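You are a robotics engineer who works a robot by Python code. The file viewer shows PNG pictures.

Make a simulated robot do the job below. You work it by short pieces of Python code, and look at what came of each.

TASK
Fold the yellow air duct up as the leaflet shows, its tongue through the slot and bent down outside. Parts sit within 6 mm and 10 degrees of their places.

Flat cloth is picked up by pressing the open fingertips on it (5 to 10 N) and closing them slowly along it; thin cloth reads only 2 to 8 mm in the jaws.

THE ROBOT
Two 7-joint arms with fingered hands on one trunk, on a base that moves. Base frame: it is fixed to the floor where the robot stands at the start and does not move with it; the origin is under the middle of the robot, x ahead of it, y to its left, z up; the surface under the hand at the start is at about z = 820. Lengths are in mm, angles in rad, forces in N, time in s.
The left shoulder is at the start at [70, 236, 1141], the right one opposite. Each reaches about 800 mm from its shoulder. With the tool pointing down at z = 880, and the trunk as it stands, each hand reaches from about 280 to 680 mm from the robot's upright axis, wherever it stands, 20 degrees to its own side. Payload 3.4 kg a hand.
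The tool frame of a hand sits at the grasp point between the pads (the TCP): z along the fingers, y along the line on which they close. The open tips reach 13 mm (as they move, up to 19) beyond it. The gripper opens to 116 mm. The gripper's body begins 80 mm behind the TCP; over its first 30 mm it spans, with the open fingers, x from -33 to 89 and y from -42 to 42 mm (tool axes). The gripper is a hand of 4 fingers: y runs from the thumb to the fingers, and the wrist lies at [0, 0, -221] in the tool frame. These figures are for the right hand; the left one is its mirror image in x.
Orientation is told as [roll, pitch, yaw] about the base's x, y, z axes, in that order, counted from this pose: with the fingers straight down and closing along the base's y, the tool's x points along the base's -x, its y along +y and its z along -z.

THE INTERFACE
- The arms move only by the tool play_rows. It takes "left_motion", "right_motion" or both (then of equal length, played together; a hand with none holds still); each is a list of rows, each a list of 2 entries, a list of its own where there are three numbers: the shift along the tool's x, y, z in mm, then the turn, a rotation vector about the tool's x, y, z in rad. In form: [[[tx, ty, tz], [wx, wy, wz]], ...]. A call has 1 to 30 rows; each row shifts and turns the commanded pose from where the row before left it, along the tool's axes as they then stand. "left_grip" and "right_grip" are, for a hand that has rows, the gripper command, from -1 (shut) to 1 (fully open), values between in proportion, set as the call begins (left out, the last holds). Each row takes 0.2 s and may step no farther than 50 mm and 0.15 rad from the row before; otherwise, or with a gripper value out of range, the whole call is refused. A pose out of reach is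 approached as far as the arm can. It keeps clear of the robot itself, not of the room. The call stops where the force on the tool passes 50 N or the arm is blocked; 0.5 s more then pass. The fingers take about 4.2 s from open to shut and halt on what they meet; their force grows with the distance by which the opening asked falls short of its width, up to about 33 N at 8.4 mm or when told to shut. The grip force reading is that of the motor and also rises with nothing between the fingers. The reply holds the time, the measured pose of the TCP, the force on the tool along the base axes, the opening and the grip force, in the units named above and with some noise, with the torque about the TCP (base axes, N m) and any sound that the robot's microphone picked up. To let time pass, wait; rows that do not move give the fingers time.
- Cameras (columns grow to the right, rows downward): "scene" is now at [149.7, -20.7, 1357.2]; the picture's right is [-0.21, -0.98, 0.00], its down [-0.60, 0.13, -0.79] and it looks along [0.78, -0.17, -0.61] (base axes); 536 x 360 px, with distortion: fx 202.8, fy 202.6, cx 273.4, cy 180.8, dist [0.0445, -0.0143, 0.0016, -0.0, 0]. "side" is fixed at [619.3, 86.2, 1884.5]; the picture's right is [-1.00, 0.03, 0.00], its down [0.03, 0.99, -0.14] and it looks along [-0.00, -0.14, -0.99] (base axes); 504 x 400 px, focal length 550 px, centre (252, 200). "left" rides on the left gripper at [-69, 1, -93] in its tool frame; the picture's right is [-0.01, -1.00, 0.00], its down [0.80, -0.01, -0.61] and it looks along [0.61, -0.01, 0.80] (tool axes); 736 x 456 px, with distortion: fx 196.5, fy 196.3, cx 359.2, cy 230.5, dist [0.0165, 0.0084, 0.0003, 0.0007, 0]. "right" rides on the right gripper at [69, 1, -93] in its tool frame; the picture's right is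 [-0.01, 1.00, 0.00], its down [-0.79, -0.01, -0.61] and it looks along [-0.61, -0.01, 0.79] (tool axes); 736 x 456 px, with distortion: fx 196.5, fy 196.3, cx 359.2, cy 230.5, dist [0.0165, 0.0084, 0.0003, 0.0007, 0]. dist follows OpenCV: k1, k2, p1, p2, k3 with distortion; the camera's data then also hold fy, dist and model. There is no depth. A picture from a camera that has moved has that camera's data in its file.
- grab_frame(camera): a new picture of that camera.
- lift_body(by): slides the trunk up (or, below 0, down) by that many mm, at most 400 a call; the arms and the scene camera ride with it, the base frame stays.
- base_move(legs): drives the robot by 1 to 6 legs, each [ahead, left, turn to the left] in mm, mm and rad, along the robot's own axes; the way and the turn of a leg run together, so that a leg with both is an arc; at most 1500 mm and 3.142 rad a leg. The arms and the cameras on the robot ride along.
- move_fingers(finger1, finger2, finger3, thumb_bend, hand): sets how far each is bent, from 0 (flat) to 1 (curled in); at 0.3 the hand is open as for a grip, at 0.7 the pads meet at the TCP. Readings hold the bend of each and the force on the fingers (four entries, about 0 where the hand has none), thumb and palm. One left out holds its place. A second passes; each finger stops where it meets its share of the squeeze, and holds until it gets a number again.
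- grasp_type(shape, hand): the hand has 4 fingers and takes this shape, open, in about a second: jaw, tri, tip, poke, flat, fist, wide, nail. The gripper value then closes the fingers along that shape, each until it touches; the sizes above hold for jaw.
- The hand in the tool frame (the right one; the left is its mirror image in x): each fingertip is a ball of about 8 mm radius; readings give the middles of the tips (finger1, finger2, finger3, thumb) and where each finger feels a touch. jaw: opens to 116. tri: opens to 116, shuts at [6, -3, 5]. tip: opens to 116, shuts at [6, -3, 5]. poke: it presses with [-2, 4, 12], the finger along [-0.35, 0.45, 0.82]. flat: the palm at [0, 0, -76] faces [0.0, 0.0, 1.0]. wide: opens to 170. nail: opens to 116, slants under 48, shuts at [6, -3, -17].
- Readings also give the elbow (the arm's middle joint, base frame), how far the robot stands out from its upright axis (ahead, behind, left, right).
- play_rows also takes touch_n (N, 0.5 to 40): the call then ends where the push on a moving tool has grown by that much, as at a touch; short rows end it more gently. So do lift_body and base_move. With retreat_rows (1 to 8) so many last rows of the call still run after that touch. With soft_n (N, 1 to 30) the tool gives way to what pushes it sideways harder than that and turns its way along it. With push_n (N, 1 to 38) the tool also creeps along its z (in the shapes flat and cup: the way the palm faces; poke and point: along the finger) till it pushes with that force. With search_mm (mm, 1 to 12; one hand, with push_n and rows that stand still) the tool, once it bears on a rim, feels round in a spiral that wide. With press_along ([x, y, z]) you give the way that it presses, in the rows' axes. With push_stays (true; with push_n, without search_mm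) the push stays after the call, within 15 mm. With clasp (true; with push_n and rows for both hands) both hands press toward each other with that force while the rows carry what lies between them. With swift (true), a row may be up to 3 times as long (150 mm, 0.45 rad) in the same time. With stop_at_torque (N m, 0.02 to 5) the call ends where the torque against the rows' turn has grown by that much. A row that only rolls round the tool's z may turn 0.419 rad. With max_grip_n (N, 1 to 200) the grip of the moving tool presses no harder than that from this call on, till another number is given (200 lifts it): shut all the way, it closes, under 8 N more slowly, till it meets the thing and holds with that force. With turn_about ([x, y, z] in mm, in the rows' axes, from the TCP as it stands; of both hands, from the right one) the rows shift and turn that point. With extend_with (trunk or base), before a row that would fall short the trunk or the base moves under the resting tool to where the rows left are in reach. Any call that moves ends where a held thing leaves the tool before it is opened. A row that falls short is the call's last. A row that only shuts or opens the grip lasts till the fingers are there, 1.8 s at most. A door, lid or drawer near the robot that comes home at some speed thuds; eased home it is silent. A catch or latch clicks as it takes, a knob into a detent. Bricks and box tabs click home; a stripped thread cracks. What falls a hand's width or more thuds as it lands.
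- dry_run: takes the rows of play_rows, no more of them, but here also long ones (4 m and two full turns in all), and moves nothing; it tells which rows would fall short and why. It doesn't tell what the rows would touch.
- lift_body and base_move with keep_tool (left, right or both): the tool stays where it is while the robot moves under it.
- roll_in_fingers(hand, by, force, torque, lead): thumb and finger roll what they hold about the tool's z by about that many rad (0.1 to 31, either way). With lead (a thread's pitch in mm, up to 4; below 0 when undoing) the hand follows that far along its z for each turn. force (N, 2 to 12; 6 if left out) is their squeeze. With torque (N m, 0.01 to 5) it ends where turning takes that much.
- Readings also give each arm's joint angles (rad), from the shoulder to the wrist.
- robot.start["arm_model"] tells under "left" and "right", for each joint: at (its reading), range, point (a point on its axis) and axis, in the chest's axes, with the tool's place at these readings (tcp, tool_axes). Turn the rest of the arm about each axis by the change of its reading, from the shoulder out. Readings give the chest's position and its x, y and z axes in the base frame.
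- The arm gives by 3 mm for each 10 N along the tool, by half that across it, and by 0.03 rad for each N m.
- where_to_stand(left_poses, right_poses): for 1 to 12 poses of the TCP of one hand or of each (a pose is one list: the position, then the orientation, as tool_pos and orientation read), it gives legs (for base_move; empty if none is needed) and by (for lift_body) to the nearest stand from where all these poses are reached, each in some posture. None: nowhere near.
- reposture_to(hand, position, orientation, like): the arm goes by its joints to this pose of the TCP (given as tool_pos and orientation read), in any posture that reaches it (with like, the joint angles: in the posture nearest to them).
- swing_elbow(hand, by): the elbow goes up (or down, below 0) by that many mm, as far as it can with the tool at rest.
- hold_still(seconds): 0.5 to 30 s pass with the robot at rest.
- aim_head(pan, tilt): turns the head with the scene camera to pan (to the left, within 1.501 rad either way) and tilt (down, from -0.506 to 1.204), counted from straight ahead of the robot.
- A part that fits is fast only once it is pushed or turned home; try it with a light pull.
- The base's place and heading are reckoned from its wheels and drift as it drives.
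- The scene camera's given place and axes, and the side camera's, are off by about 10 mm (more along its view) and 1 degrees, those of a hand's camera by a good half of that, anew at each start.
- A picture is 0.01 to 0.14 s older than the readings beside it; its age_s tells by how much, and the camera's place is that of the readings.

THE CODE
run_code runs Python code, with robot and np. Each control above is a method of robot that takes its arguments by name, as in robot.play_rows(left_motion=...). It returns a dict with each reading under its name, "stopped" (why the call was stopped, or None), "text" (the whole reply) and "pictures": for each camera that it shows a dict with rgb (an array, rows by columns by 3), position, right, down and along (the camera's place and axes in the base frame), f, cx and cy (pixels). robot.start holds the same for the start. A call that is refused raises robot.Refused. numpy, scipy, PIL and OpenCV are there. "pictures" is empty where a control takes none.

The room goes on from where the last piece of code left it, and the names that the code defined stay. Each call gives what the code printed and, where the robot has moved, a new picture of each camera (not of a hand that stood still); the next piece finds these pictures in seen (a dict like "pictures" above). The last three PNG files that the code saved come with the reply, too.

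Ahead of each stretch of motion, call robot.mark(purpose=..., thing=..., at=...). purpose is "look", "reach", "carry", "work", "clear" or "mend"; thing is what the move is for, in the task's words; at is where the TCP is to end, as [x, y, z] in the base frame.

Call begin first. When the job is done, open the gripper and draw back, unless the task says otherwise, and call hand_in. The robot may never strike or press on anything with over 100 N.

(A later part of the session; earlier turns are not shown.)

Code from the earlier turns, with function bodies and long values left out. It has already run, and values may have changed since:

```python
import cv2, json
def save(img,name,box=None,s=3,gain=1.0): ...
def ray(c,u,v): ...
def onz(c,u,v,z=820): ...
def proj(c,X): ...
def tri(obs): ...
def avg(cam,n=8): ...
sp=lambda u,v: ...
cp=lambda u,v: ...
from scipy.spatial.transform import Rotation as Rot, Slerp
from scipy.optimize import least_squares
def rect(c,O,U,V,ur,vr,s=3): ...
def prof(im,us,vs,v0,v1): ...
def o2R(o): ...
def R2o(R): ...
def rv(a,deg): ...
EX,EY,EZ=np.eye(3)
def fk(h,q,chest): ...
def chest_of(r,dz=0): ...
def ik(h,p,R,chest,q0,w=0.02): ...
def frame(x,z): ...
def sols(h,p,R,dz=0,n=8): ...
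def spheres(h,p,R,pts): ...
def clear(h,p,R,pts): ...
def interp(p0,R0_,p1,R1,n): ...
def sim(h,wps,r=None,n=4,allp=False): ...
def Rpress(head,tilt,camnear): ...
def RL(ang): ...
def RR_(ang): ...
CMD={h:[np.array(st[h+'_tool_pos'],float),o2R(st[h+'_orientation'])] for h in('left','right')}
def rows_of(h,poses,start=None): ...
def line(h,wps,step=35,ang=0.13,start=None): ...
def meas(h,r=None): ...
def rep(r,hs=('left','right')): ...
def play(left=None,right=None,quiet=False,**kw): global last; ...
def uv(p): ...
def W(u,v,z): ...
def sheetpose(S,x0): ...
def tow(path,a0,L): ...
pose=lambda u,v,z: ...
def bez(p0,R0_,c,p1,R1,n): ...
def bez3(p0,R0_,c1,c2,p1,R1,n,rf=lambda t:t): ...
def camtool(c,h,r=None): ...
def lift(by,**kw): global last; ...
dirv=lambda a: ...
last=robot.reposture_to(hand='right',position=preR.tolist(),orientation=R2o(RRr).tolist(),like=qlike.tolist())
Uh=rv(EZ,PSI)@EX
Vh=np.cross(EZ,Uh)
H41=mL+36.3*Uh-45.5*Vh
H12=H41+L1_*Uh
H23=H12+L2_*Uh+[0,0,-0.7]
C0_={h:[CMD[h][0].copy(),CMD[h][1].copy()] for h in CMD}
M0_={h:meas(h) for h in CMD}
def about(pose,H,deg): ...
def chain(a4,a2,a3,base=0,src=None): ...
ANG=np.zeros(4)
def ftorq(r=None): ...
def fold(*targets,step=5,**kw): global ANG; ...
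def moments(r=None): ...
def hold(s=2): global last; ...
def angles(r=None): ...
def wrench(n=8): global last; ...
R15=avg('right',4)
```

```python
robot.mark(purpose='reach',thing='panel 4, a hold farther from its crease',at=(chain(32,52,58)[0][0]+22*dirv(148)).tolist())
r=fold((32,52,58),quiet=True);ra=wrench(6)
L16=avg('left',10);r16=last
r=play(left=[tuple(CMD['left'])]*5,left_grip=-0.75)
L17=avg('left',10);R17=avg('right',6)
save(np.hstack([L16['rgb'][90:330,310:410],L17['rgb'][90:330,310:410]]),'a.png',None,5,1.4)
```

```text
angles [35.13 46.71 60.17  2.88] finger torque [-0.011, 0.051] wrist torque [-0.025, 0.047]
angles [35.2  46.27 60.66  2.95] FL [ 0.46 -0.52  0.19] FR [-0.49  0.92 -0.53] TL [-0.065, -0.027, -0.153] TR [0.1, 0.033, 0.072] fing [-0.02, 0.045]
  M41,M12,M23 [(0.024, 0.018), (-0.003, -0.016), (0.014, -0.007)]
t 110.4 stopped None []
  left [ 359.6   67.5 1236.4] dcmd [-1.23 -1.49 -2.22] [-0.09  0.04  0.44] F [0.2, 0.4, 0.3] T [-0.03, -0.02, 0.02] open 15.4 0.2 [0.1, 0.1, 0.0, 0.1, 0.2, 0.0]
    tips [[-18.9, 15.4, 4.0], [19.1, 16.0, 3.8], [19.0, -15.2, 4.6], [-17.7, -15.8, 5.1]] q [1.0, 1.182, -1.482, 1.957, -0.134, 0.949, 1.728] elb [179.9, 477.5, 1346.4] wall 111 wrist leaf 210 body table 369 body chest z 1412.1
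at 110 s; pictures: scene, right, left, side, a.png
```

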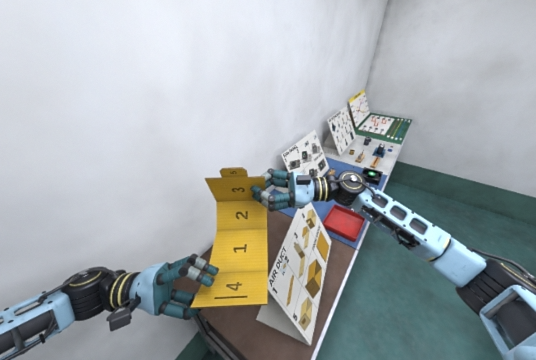

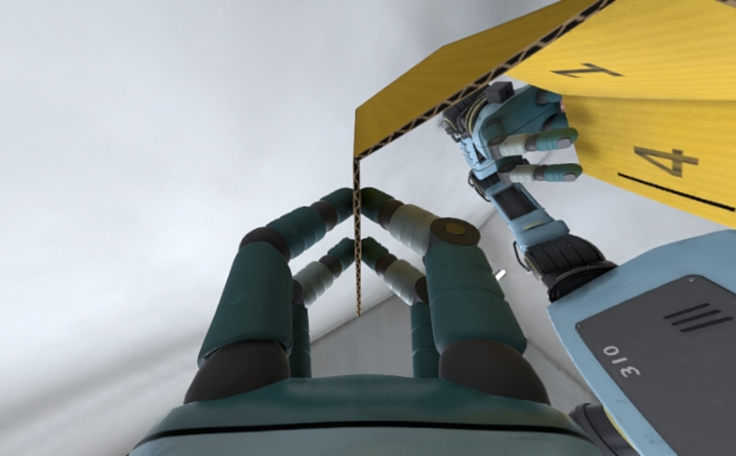

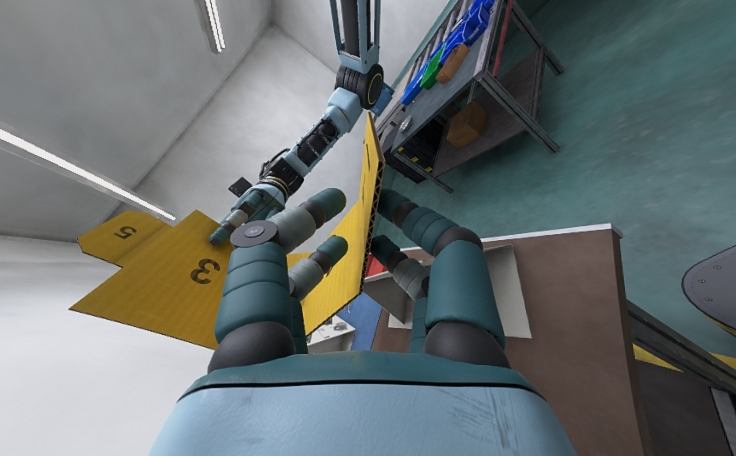

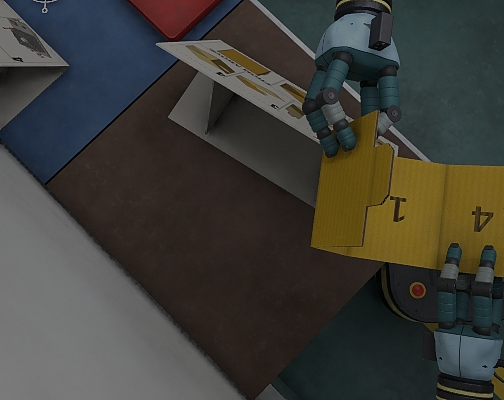

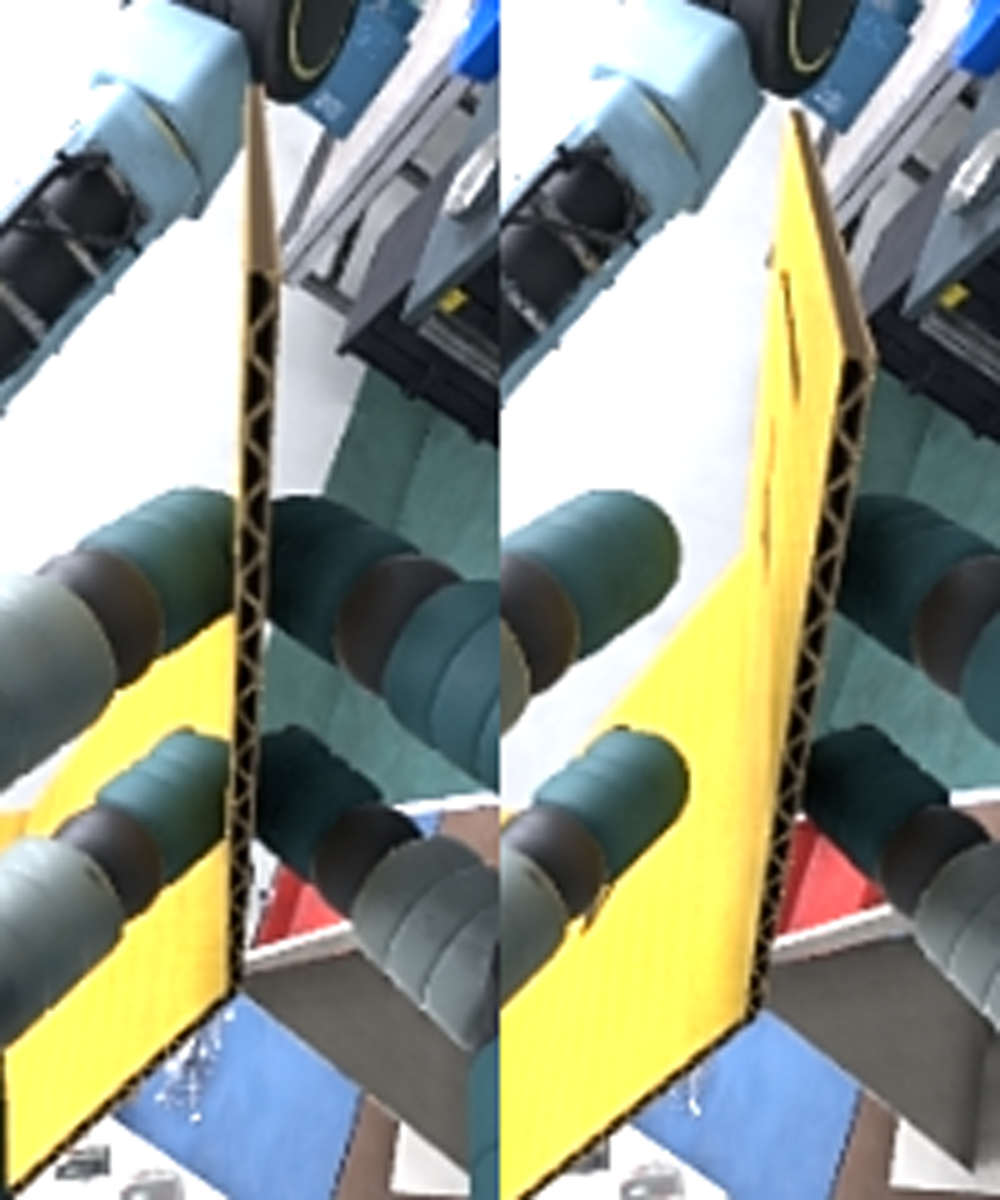

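```python
def nrm(c,u,v):
    K=np.array([[c['f'],0,c['cx']],[0,c['fy'],c['cy']],[0,0,1.]])
    return cv2.undistortPointsIter(np.array([[[u,v]]],float),K,np.array(c['dist'],float),None,None,(3,100,1e-9))[0,0]
def rowang(c,u,v): return np.arctan(nrm(c,u,v)[1])
obs=[rowang(L16,361,106.6),rowang(L16,362,144),rowang(L16,357,288)]
P3=np.array([(-56.7,110.5),(-56.7,-20),(36.3,-20)])
cal=least_squares(lambda x:np.arctan2(P3[:,0]-x[0],P3[:,1]-x[1])-x[2]-obs,[-69,-93,.65]).x;print(cal,np.degrees(cal[2]))
def grip_from(px):
    o=[rowang(L16,*p) for p in px]
    s=least_squares(lambda x:(np.arctan2(P3[:,0]+x[0]-cal[0],P3[:,1]+x[1]-cal[1])-cal[2]-o)*196,[0,0]);return s.x,s.fun
g,res=grip_from([(369,112),(381,162),(361,292.6)]);print(g,res)
p,R=CMD['left']
p1=p+R@np.array([-(25.7-g[0]),-6.5,-(6.5-g[1])]);R1=rv(-Vh,4)@R
r=play(left=line('left',[(p1,R1)],step=6),quiet=True)
r=play(left=[(p1,R1)]*5,left_grip=-1);rep(r,['right'])
L18=avg('left',10);save(L18['rgb'][90:330,310:410],'a.png',None,5,1.4)
```

```text
[ -77.08 -102.89    0.66] 37.52965877157128
[6.77 0.65] [ 2.23 -1.12  0.47]
t 113.7 stopped None []
  left [ 341.4   77.3 1242.8] dcmd [-1.24 -0.84 -0.33] [-0.2   0.11  0.54] F [0.6, -0.8, 0.1] T [0.0, -0.05, 0.03] open 0.0 32.7 [30.9, 30.1, 29.1, 0.0, 31.8, 0.0]
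    tips [[-19.1, 7.3, 3.9], [18.6, 7.6, 3.8], [19.2, -4.8, 4.4], [-18.0, -5.4, 4.3]] q [0.97, 1.253, -1.468, 2.028, -0.131, 0.948, 1.641] elb [163.5, 489.8, 1350.5] wall 117 wrist leaf 225 body table 379 body chest z 1413.0
t 113.7 stopped None []
  right [ 516.   -49.8 1326. ] dcmd [ 2.26 -1.    1.32] [ 0.    0.13 -0.3 ] F [-1.3, 0.6, -0.5] T [-0.03, 0.08, -0.02] open 3.3 32.9 [32.8, 29.6, 30.5, 0.0, 31.5, 0.0]
    tips [[19.0, 3.5, 2.5], [-19.6, 4.1, 3.9], [-18.4, -7.7, 2.9], [18.5, -8.8, 3.5]] q [0.696, 0.815, -0.696, 1.758, -0.766, 0.799, -0.017] elb [215.5, -423.1, 1271.8] wall 343 body leaf 152 cam table 416 cam chest z 1413.0
at 114 s; pictures: scene, left, side, a.png
```

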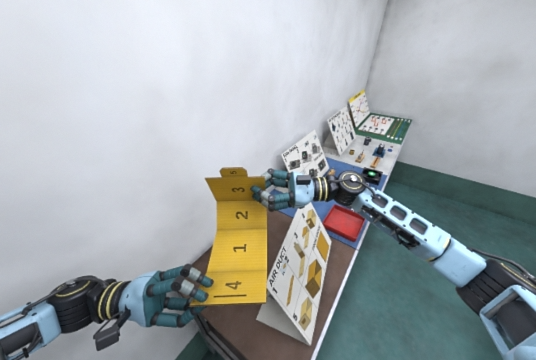

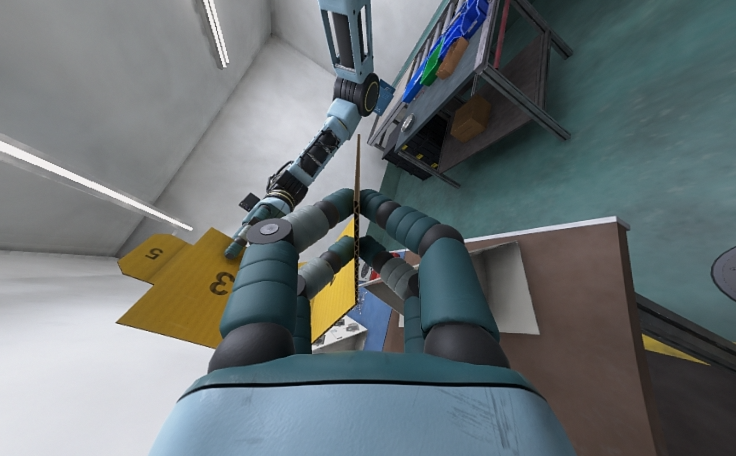

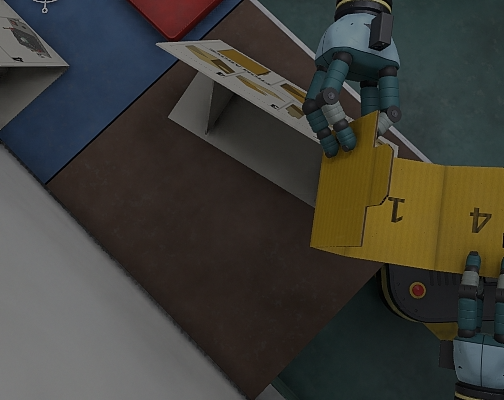

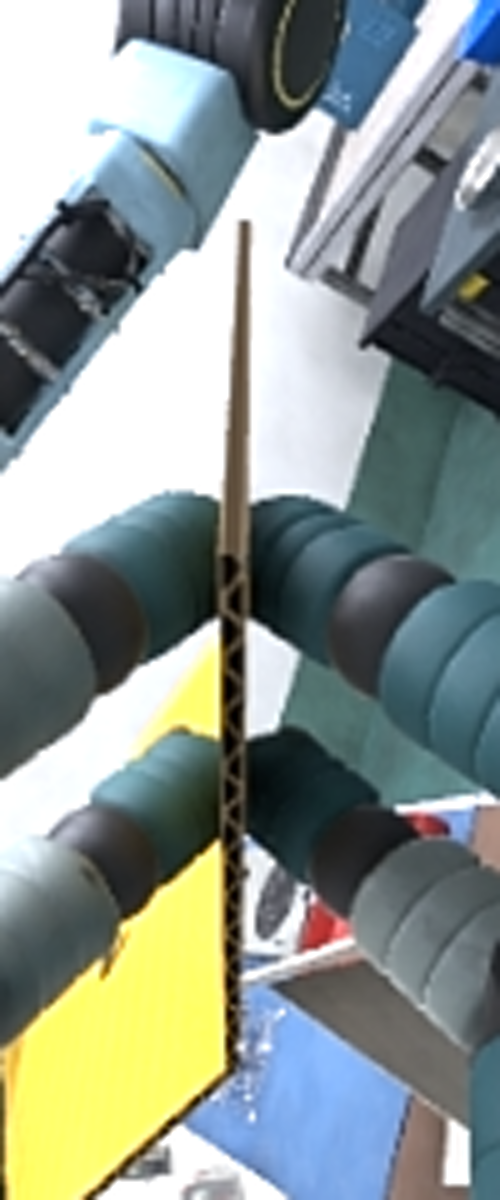

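```python
g,res=grip_from([(358.5,134),(356,200.6),(356,304)]);print(g,res)
C00={h:[C0_[h][0].copy(),C0_[h][1].copy()] for h in C0_};M00={h:[M0_[h][0].copy(),M0_[h][1].copy()] for h in C0_}
def regrip_model(shift):
    global ANG
    dv=(CMD['left'][0]-C00['left'][0])@Vh
    C0_['left'][0]=C00['left'][0]-shift*Uh+dv*Vh;M0_['left'][0]=M00['left'][0]-shift*Uh+dv*Vh
    def f(x):
        a,b=chain(*x);d=(b[0]-a[0])-(CMD['right'][0]-CMD['left'][0])
        return [d@Uh,d[2],np.degrees(Rot.from_matrix(a[1]@CMD['left'][1].T).as_rotvec()@Vh),np.degrees(Rot.from_matrix(b[1]@CMD['right'][1].T).as_rotvec()@Vh)]
    ANG=least_squares(f,ANG).x;print('dv',dv,'ANG',ANG,'offset',chain(*ANG)[0][0]-CMD['left'][0])
regrip_model(g[0])
seq=[(70,52,58,5),(112,55,58,18),(138,55,58,40)]
print(robot.dry_run(left_motion=rows_of('left',[chain(*s)[0] for s in seq]),right_motion=rows_of('right',[chain(*s)[1] for s in seq]))['text'])
robot.mark(purpose='work',thing='air duct, crease wall 4',at=chain(138,55,58,40)[0][0].tolist())
r=fold((114,60,58,20));ra=wrench(6)
r=fold((92,60,58,20),quiet=True);ra=wrench(12)
```

```text
[26.29  3.37] [ 2.43 -1.56  1.01]
dv 5.913812391834454 ANG [29.06 55.7  53.24  1.06] offset [-4.96  0.86  5.73]
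every row is in reach
left fingertips at the last pose, as now bent (base frame): [[408.0, 63.0, 1297.0], [403.0, 64.0, 1259.0], [391.0, 66.0, 1261.0], [396.0, 66.0, 1298.0]]
right fingertips at the last pose, as now bent (base frame): [[425.0, -31.0, 1376.0], [392.0, -24.0, 1393.0], [397.0, -26.0, 1404.0], [431.0, -32.0, 1387.0]]
t 117.6 stopped None []
  left [ 395.1   68.5 1280.1] dcmd [-1.04 -0.4  -0.39] [-0.06 -0.52  0.04] F [0.1, -1.5, 0.8] T [0.14, -0.1, -0.06] open 0.0 32.9 [29.5, 32.7, 30.8, 0.0, 31.3, 0.1]
    tips [[-19.1, 7.3, 3.9], [18.6, 7.6, 3.8], [19.2, -4.8, 4.4], [-18.0, -5.4, 4.3]] q [1.269, 1.134, -1.628, 1.885, -0.038, 0.981, 2.868] elb [205.3, 472.1, 1368.8] wall 85 wrist leaf 237 body table 409 body chest z 1412.8
  right [ 455.7  -36.8 1362.5] dcmd [ 0.87  1.83 -1.83] [-0.11  0.02 -0.52] F [0.4, 1.2, -0.5] T [-0.08, 0.03, -0.1] open 3.3 32.8 [33.5, 29.0, 29.6, 0.0, 32.2, 0.0]
    tips [[19.0, 3.5, 2.5], [-19.6, 4.1, 3.9], [-18.4, -7.7, 2.9], [18.5, -8.8, 3.5]] q [0.592, 0.92, -0.585, 2.065, -0.885, 0.677, -0.284] elb [190.6, -444.7, 1277.4] wall 372 cam leaf 209 cam table 458 fore chest z 1412.8
angles [113.67  59.22  58.99  19.91] finger torque [-0.07, 0.036] wrist torque [-0.075, 0.016]
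angles [114.16  59.01  58.8   20.21] FL [ 0.1  -1.52  0.91] FR [-0.05  1.41 -1.07] TL [0.103, -0.112, -0.037] TR [-0.105, 0.067, -0.055] fing [-0.077, 0.054]
  M41,M12,M23 [(0.071, 0.075), (-0.004, -0.022), (0.004, -0.013)]
angles [91.65 59.95 58.37 19.75] finger torque [-0.032, 0.002] wrist torque [-0.062, -0.041]
angles [91.59 60.12 58.26 19.68] FL [-0.26 -0.19 -0.08] FR [ 0.33  0.39 -0.22] TL [0.081, -0.047, -0.004] TR [-0.063, 0.012, -0.062] fing [-0.028, 0.006]
  M41,M12,M23 [(0.033, 0.045), (0.027, 0.03), (0.007, 0.011)]
at 128 s; pictures: scene, right, left, side
```

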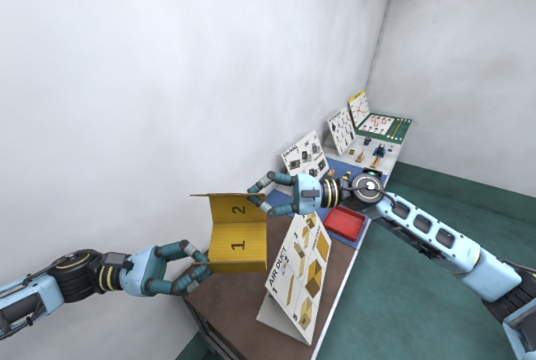

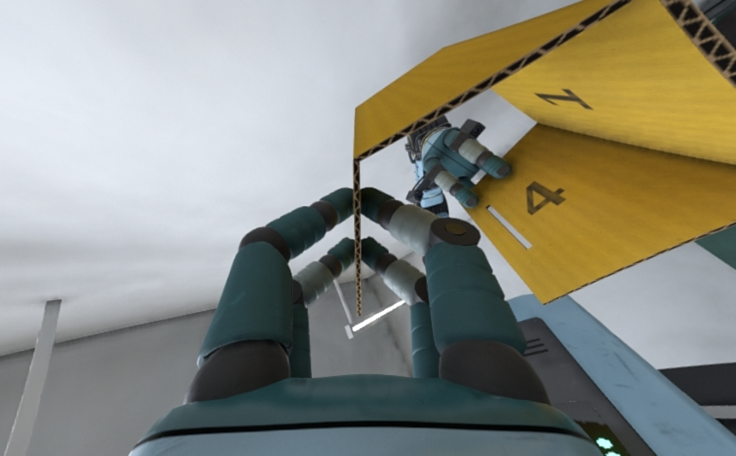

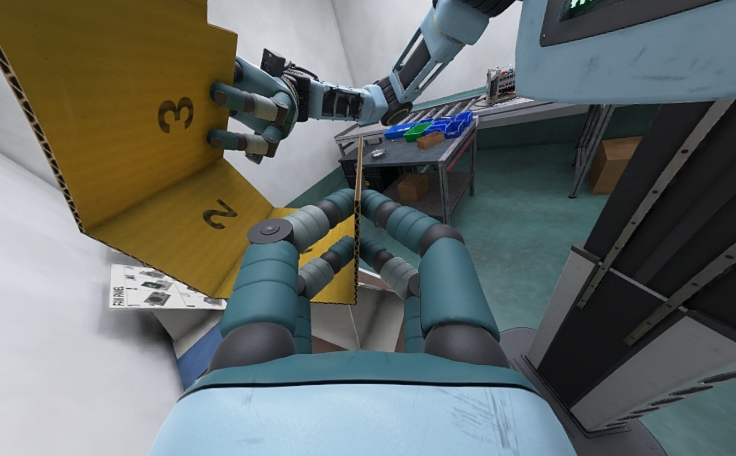

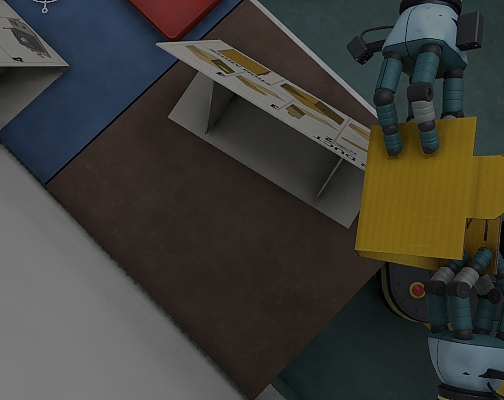

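```python
def fold(*targets,step=5,move=None,**kw):
    global ANG,H41,H12,H23
    xs=[];a=ANG
    for t in targets:
        t=np.array(list(t)+[0]*(4-len(t)),float);n=max(1,int(np.ceil(max(np.abs(t-a).max(),abs((t-a)[1:].sum())*.7,abs((t-a)[3]-(t-a)[0])*.7)/step)))
        xs+=[a+(t-a)*k/n for k in range(1,n+1)];a=t
    mv=np.zeros(3) if move is None else np.array(move,float)
    cs=[[(c[0]+mv*(k+1)/len(xs),c[1]) for c in chain(*x)] for k,x in enumerate(xs)]
    r=play(left=[c[0] for c in cs],right=[c[1] for c in cs],**kw);ANG=a
    H41=H41+mv;H12=H12+mv;H23=H23+mv
    for D_ in(C0_,M0_,C00,M00):
        for h in D_: D_[h][0]=D_[h][0]+mv
    print('angles',angles(),'finger torque',ftorq().round(3).tolist())
    return r
seq=[(138,58,60,45),(80,66,76,78),(80,80,100,80),(90,90,90,90)]
txt=robot.dry_run(left_motion=rows_of('left',[(chain(*s)[0][0]+np.array([20,0,30])*(i>0),chain(*s)[0][1]) for i,s in enumerate(seq)]),right_motion=rows_of('right',[(chain(*s)[1][0]+np.array([20,0,30])*(i>0),chain(*s)[1][1]) for i,s in enumerate(seq)]))['text'];print(txt)
r=fold((137,58,60,45));L19=avg('left',3);save(L19['rgb'],'a.png',(120,40,530,380),2.5,1.3)
if txt.startswith('every'):
    r=fold((80,66,76,78),move=[20,0,30])
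    robot.mark(purpose='reach',thing='panel 4, a hold between slot and crease',at=(CMD['left'][0]+CMD['left'][1]@[26,0,5]).tolist())
    r=play(left=[tuple(CMD['left'])]*5,left_grip=-0.75)
    L20=avg('left',10);save(L20['rgb'][90:330,310:410],'b.png',None,5,1.4)
```

```text
right hand would fall short: row 2, 3 (row 2: joint 4 at its end (1 is at the shoulder); short by 21.0 mm and 0.262 rad; another posture of the arm reaches the last pose; with extend_with the robot looks for a place from which the rows are in reach)
left fingertips at the last pose, as now bent (base frame): [[330.0, 79.0, 1256.0], [368.0, 73.0, 1256.0], [368.0, 73.0, 1244.0], [331.0, 79.0, 1244.0]]
right fingertips at the last pose, as now bent (base frame): [[326.0, -10.0, 1331.0], [327.0, -9.0, 1293.0], [315.0, -8.0, 1293.0], [315.0, -8.0, 1331.0]]
t 130.4 stopped None []
  left [ 393.1   67.3 1279.9] dcmd [-0.92 -1.96 -0.74] [ 0.16 -0.27  0.04] F [-0.9, -2.8, 0.5] T [0.28, -0.11, -0.03] open 0.0 33.2 [28.6, 34.4, 33.1, 0.0, 30.1, 0.0]
    tips [[-19.2, 6.3, 4.8], [18.6, 7.6, 3.8], [19.2, -4.8, 4.4], [-17.5, -6.3, 3.4]] q [1.251, 1.141, -1.607, 1.894, -0.052, 0.976, 2.848] elb [200.5, 474.1, 1367.4] wall 86 wrist leaf 236 body table 410 body chest z 1412.8
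  right [ 389.6  -26.7 1385.8] dcmd [0.31 0.61 0.06] [ 0.09  0.12 -0.02] F [0.3, 4.0, -0.3] T [-0.05, 0.03, -0.02] open 3.3 33.2 [32.7, 29.6, 30.2, 0.0, 31.1, 0.1]
    tips [[19.0, 3.5, 2.5], [-19.6, 4.1, 3.9], [-18.4, -7.7, 2.9], [18.5, -8.8, 3.5]] q [0.454, 1.021, -0.459, 2.34, -0.986, 0.571, -0.531] elb [162.4, -466.8, 1284.7] wall 403 cam leaf 260 body table 482 fore chest z 1412.8
angles [138.11  55.3   61.62  46.06] finger torque [-0.053, 0.042]
at 130 s; pictures: scene, right, left, side, a.png
```

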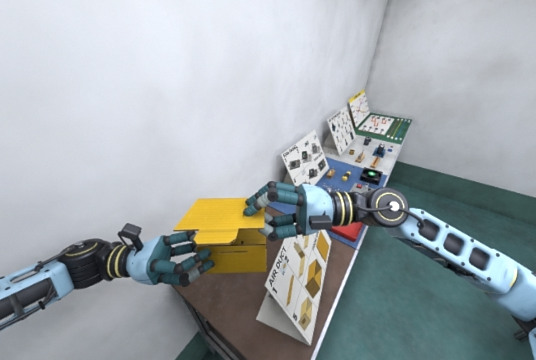

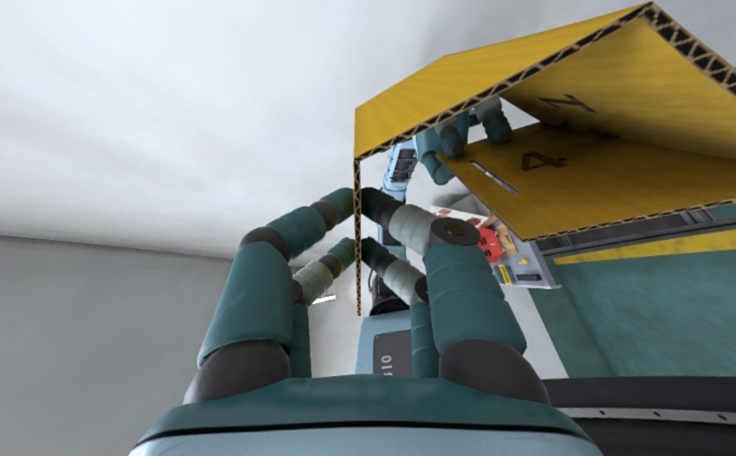

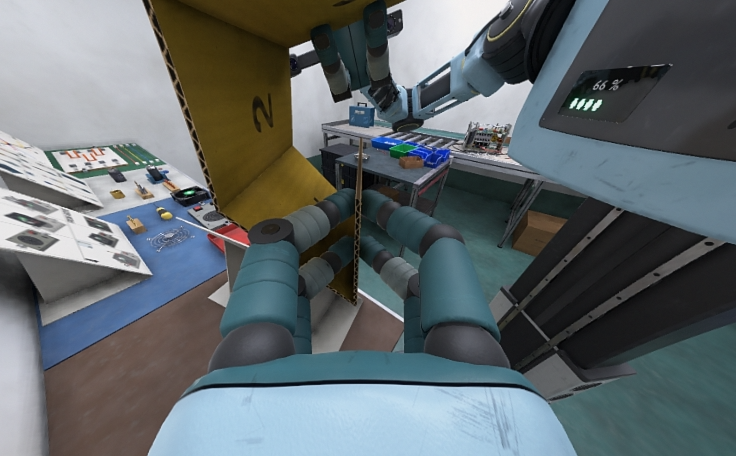

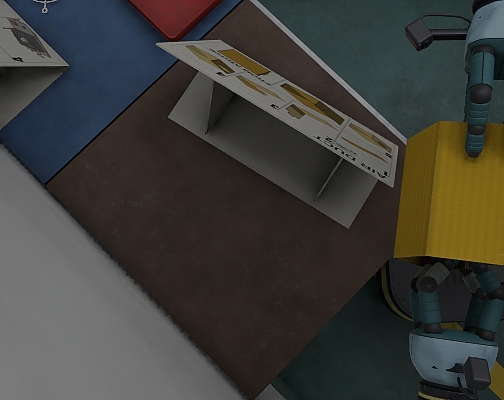

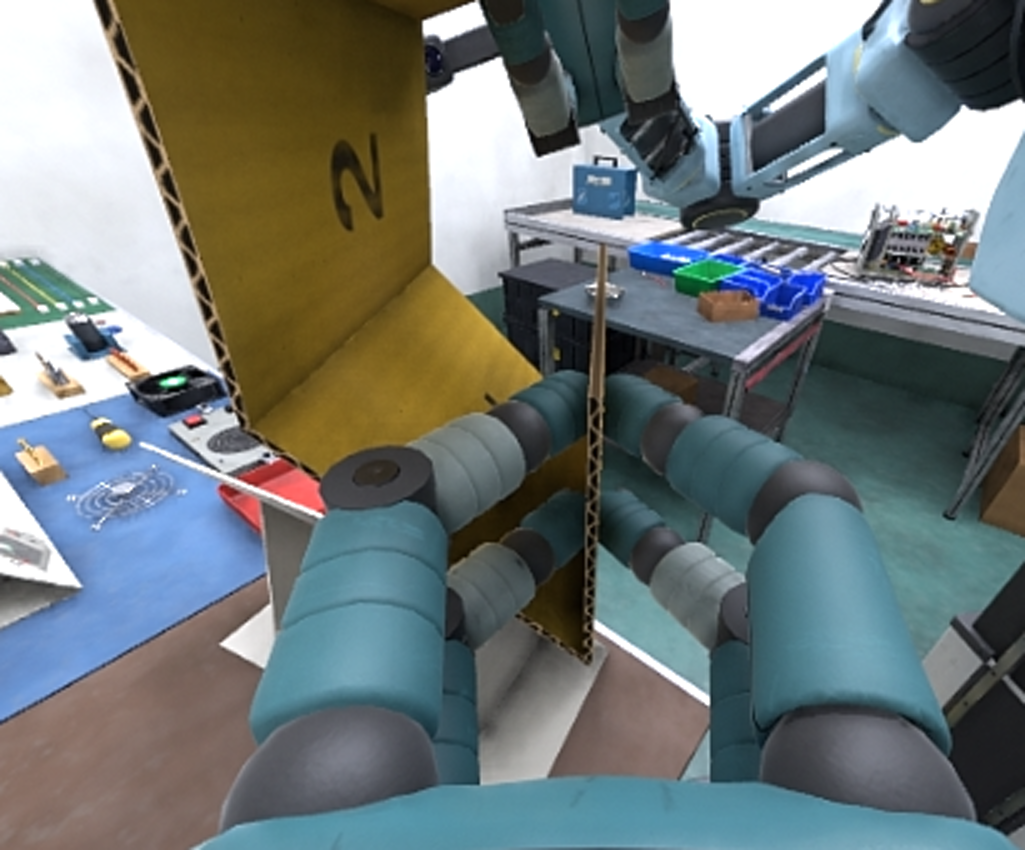

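```python
mv=np.array([72,-14,15.])
seq=[(80,66,76,76),(80,80,100,80),(90,90,90,90)]
txt=robot.dry_run(**{h+'_motion':rows_of(h,[(chain(*s)[i][0]+mv,chain(*s)[i][1]) for s in seq]) for i,h in enumerate(('left','right'))})['text'];print(txt)
if txt.startswith('every'):
    r=fold(seq[0],move=mv)
    robot.mark(purpose='reach',thing='panel 4, a hold between slot and crease',at=(CMD['left'][0]+CMD['left'][1]@[26,0,5]).tolist())
    r=play(left=[tuple(CMD['left'])]*5,left_grip=-0.75)
    L20=avg('left',10);save(L20['rgb'][90:330,310:410],'b.png',None,5,1.4)
```

```text
every row is in reach
left fingertips at the last pose, as now bent (base frame): [[382.0, 66.0, 1240.0], [420.0, 59.0, 1242.0], [420.0, 59.0, 1230.0], [383.0, 65.0, 1228.0]]
right fingertips at the last pose, as now bent (base frame): [[378.0, -24.0, 1316.0], [379.0, -23.0, 1278.0], [367.0, -22.0, 1278.0], [367.0, -22.0, 1316.0]]
t 133.4 stopped None []
  left [ 402.9   66.6 1238.5] dcmd [ 0.58  0.33 -0.8 ] [-0.48 -0.08  0.37] F [0.6, -0.8, -0.3] T [0.05, -0.07, -0.02] open 0.0 32.3 [30.8, 33.9, 33.7, 0.0, 30.9, 0.0]
    tips [[-19.2, 6.3, 4.8], [19.6, 6.7, 3.4], [19.2, -4.8, 4.4], [-19.0, -6.8, 3.8]] q [0.965, 1.059, -1.372, 1.782, -0.187, 1.021, 1.325] elb [203.8, 461.0, 1325.6] wall 82 wrist leaf 209 body table 367 body chest z 1411.5
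  right [ 376.6  -25.9 1359.5] dcmd [-0.11  0.8   1.33] [-0.08  0.2  -0.38] F [1.3, 0.8, 0.0] T [-0.02, 0.02, -0.03] open 3.3 32.9 [32.4, 29.7, 30.5, 0.0, 31.4, 0.1]
    tips [[19.0, 3.5, 2.5], [-19.6, 4.1, 3.9], [-18.4, -7.7, 2.9], [18.5, -8.8, 3.5]] q [0.22, 0.878, -0.305, 2.375, -1.166, 0.675, -1.461] elb [134.8, -436.8, 1241.0] wall 420 cam leaf 237 body table 446 elbow chest z 1411.5
angles [81.58 63.13 77.35 77.45] finger torque [-0.006, 0.034]
t 135.2 stopped None []
  left [ 403.2   66.9 1238.6] dcmd [ 0.88  0.63 -0.7 ] [-0.49  0.15  0.38] F [0.7, -0.7, -0.3] T [-0.02, -0.01, -0.02] open 15.5 0.0 [0.0, 0.1, 0.0, 0.0, 0.1, 0.1]
    tips [[-19.0, 14.7, 3.2], [18.8, 15.1, 4.2], [18.9, -14.1, 4.0], [-17.7, -14.8, 3.9]] q [0.965, 1.059, -1.37, 1.78, -0.187, 1.023, 1.326] elb [203.8, 461.0, 1325.6] wall 81 wrist leaf 210 body table 367 body chest z 1411.5
at 135 s; pictures: scene, right, left, side, b.png
```

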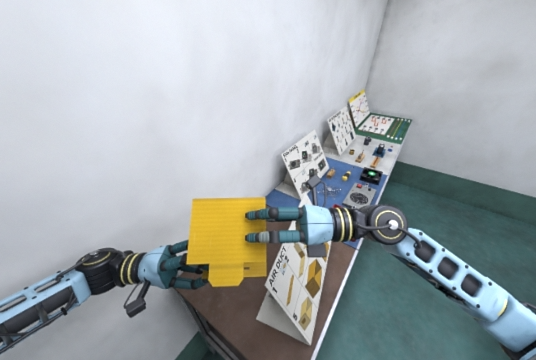

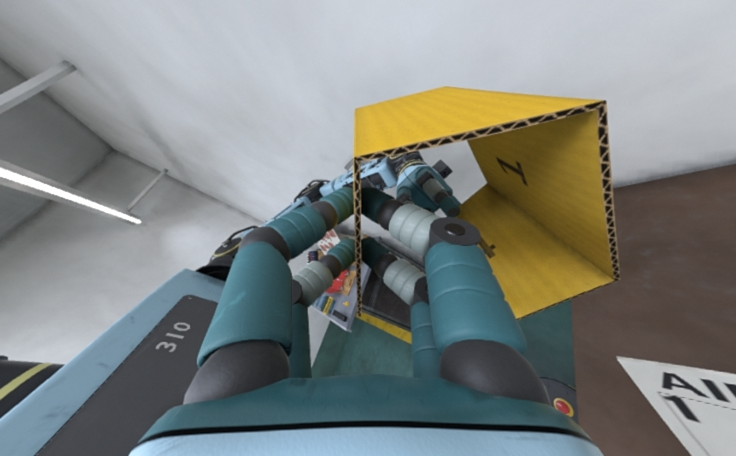

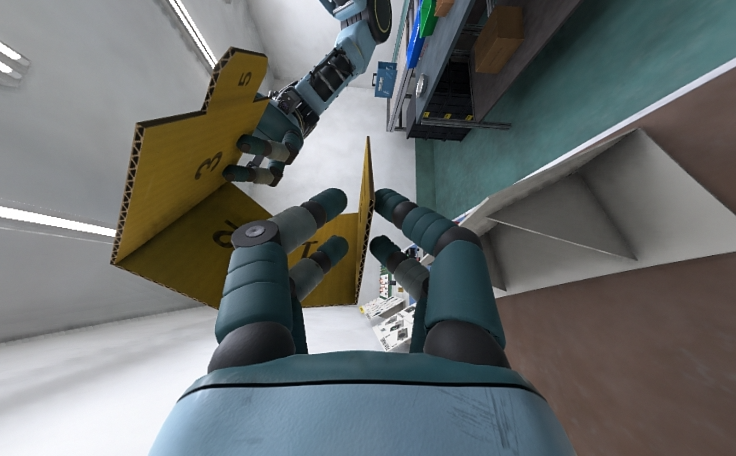

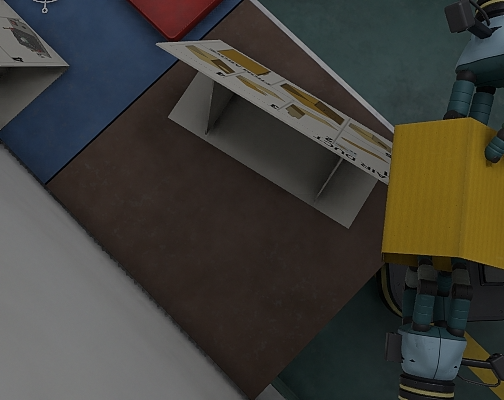

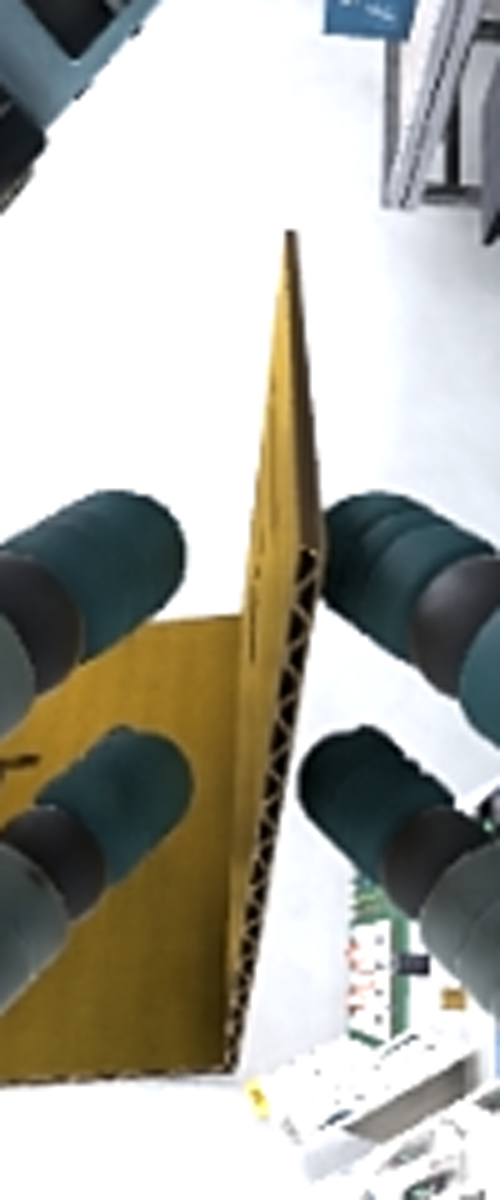

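```python
g,res=grip_from([(368,136),(372,199.5),(356,304)]);print(g,res)
p,R=CMD['left'];p1=p+R@np.array([g[0]+0.5,-2,g[1]+0.5]);R1=rv(-Vh,4.5)@R
r=play(left=line('left',[(p1,R1)],step=7),quiet=True)
r=play(left=[(p1,R1)]*5,left_grip=-1);rep(r,['right'])
L21=avg('left',10);save(np.hstack([L16['rgb'][90:330,310:410],L21['rgb'][90:330,310:410]]),'a.png',None,5,1.4)
```

```text
[26.65  4.19] [ 0.98 -0.63  0.41]
t 138.8 stopped None []
  left [ 426.    56.3 1235. ] dcmd [-2.04 -0.67 -0.41] [-0.35 -0.25  0.34] F [-0.3, -0.9, -1.3] T [0.03, -0.08, 0.0] open 1.9 32.5 [30.5, 29.7, 29.1, 0.0, 30.8, 0.0]
    tips [[-19.1, 5.3, 3.1], [19.6, 7.5, 4.0], [19.1, -3.6, 3.3], [-17.9, -7.5, 2.3]] q [0.981, 0.963, -1.354, 1.667, -0.213, 1.049, 1.276] elb [220.6, 445.8, 1316.5] wall 70 wrist leaf 201 body table 362 body chest z 1411.5
t 138.8 stopped None []
  right [ 376.6  -25.9 1359.5] dcmd [-0.11  0.8   1.33] [-0.08  0.2  -0.38] F [1.3, 1.3, -0.5] T [0.02, 0.02, -0.01] open 3.3 32.1 [32.4, 29.7, 30.4, 0.0, 31.4, 0.1]
    tips [[19.0, 3.5, 2.5], [-19.6, 4.1, 3.9], [-18.4, -7.7, 2.9], [18.5, -8.8, 3.5]] q [0.22, 0.88, -0.305, 2.375, -1.168, 0.675, -1.459] elb [134.8, -436.8, 1241.0] wall 420 cam leaf 237 body table 446 elbow chest z 1411.5
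at 139 s; pictures: scene, left, side, a.png
```

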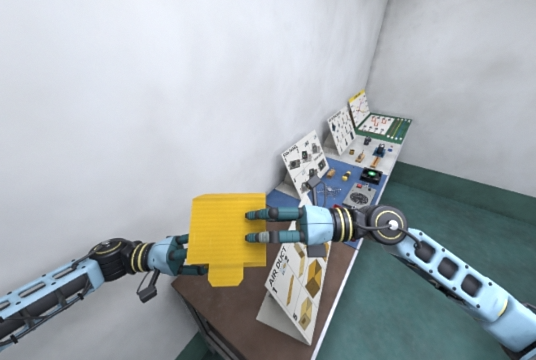

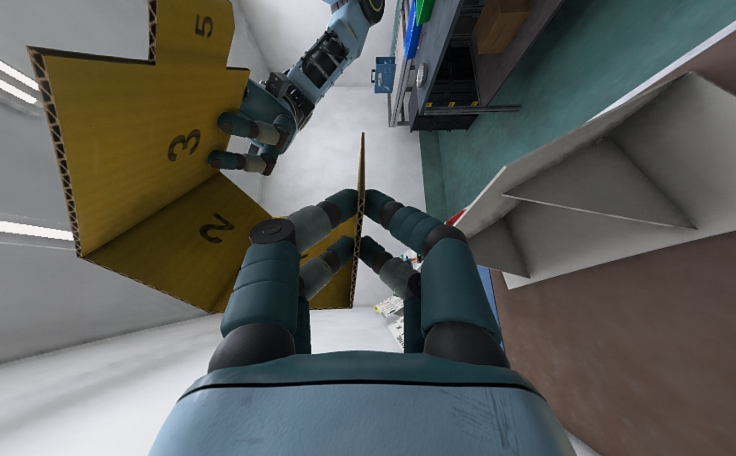

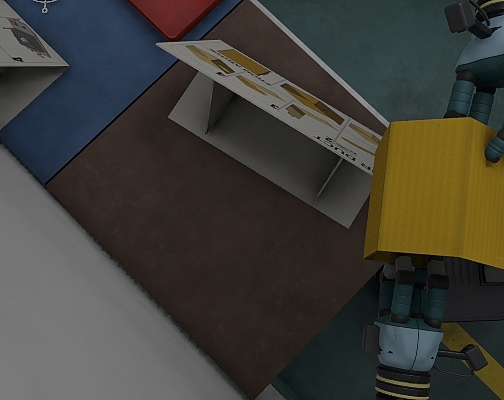

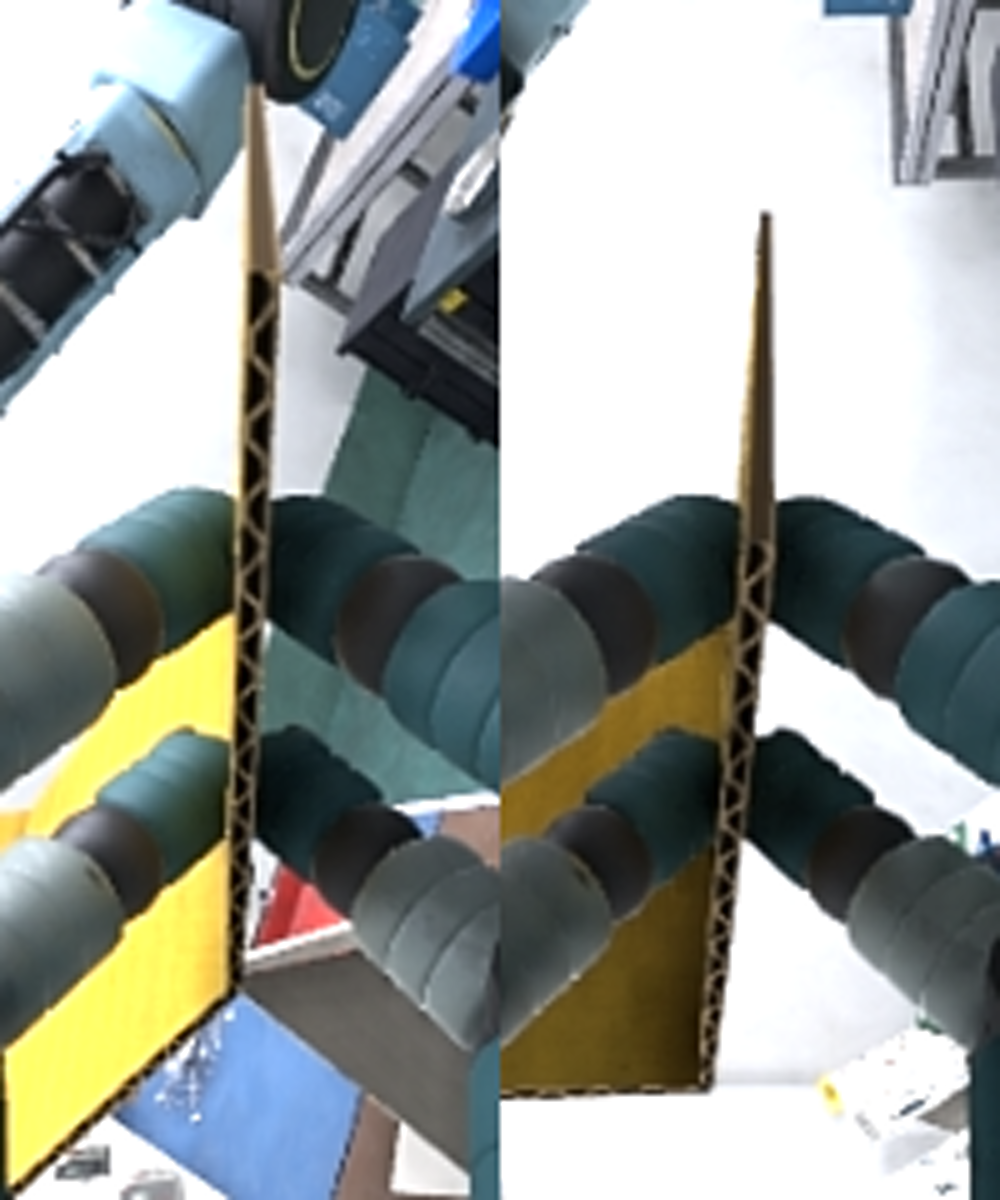

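```python
robot.mark(purpose='mend',thing='panel 4, shift the pinch between slot and crease',at=(CMD['left'][0]+CMD['left'][1]@[26,-7,0]).tolist())
p,R=CMD['left'];hh=p+R@np.array([62,0,0])
p1,R1=about((p,R),hh,11)
ps=line('left',[(p1,R1)],step=3)
r=play(left=ps+[ps[-1]]*2,left_grip=-0.52)
L22=avg('left',10);save(L22['rgb'][90:330,290:430],'a.png',None,5,1.4)
```

```text
t 140.3 stopped None []
  left [ 427.5   56.4 1223.3] dcmd [-1.76 -0.36 -0.29] [-0.32  0.1   0.33] F [0.0, -0.1, -0.1] T [0.01, 0.03, -0.04] open 28.3 0.2 [0.0, 0.0, 0.0, 0.0, 0.1, 0.0]
    tips [[-18.8, 21.5, 3.4], [19.0, 21.2, 3.6], [19.5, -22.5, 3.4], [-18.3, -22.0, 4.6]] q [0.934, 0.942, -1.318, 1.634, -0.243, 1.065, 1.084] elb [221.8, 442.2, 1306.4] wall 68 wrist leaf 195 body table 351 body chest z 1411.5
at 140 s; pictures: scene, left, side, a.png
```

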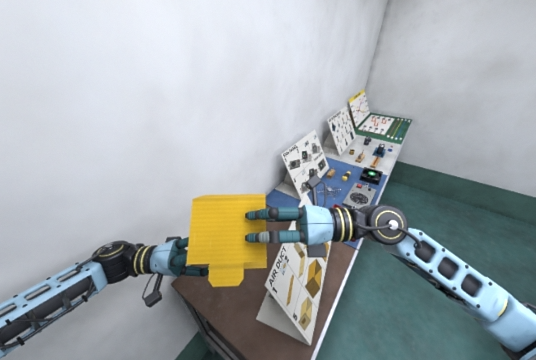

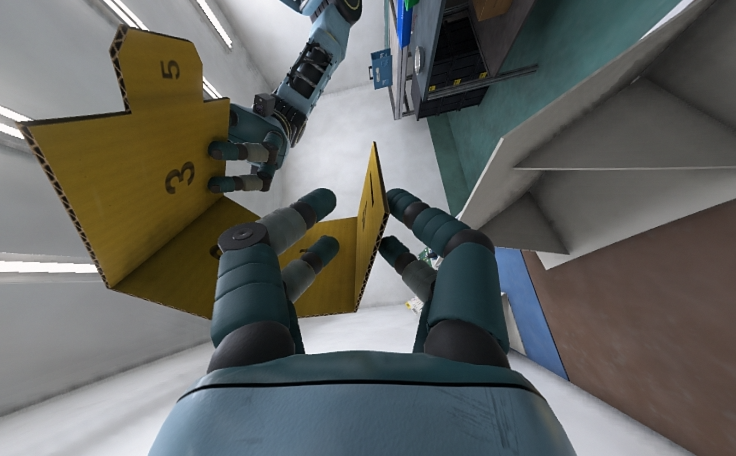

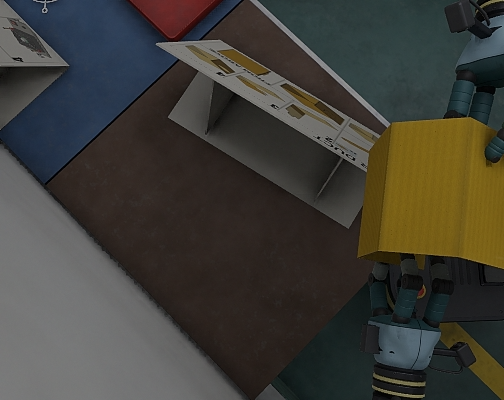

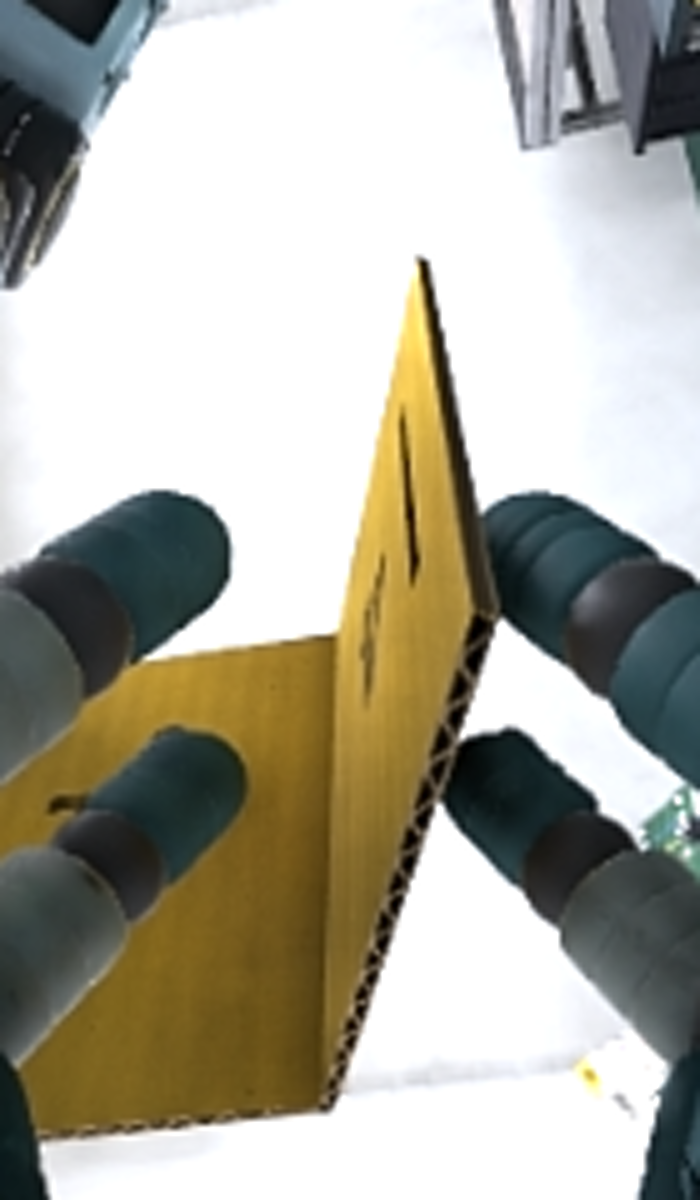

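```python
SH=dict(L4=93.,L1=112.,L2=74.8,Ls=108.8,Lh=114.2,Lt=27.8,w=65.3)
def model_pts(a4,a2,a3,a5=0):
    d=lambda a:np.array([np.cos(np.radians(a)),0,np.sin(np.radians(a))])
    P={'h41':np.zeros(3),'top':SH['L4']*d(180-a4),'h12':SH['L1']*d(0)};P['h23']=P['h12']+SH['L2']*d(a2);P['sh']=P['h23']+SH['Ls']*d(a2+a3)
    th=P['h23']+SH['Lh']*d(a2+a3);o={}
    for sfx,sg in(('L',1),('R',-1)):
        for k,v in P.items(): o[k+sfx]=v+sg*SH['w']*EY
        o['root'+sfx]=P['sh']+sg*28*EY;o['th'+sfx]=th+sg*28*EY;o['ch'+sfx]=th+(SH['Lt']-9.5)*d(a2+a3+a5)+sg*28*EY;o['tip'+sfx]=th+SH['Lt']*d(a2+a3+a5)+sg*20.5*EY
        o['slot'+sfx]=74.8*d(180-a4)+sg*29.5*EY
    return o
def fitshape(c,obs,x0,free=(0,1,2)):
    ks=list(obs);uvn=np.array([nrm(dict(c,fy=c.get('fy',c['f']),dist=c.get('dist',np.zeros(5))),*obs[k]) for k in ks]);a=np.array(x0,float);free=list(free)
    M=model_pts(*a);ok,rvec,tvec=cv2.solvePnP(np.array([M[k] for k in ks]),uvn,np.eye(3),None,flags=cv2.SOLVEPNP_SQPNP)
    def f(x):
        a[free]=x[6:];M=model_pts(*a);X=Rot.from_rotvec(x[:3]).apply([M[k] for k in ks])+x[3:6]
        return ((X[:,:2]/X[:,2:]-uvn)*c['f']).ravel()
    s=least_squares(f,np.r_[rvec.ravel(),tvec.ravel(),a[free]]);f(s.x)
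    print('angles',a,'rms',np.sqrt(np.mean(s.fun**2)).round(2));return a,s.x[:6]
fitshape(L22,{'topR':(374,141.5),'topL':(386.5,213),'h41L':(355,311),'h41R':(357,216.5),'h23L':(108,288),'shL':(20,124),'shR':(229,98),'h23R':(224,194)},[70,57,75,0])
R22=avg('right',8);save(R22['rgb'],'a.png',(330,60,730,400),3,1.3)
print(grip_from([(374,141.5),(386.5,213),(355,311)]))
```

```text
angles [67.66 55.99 72.42  0.  ] rms 0.64
(array([32.15,  0.99]), array([ 1.89, -1.3 ,  0.96]))
at 140 s; pictures: a.png
```

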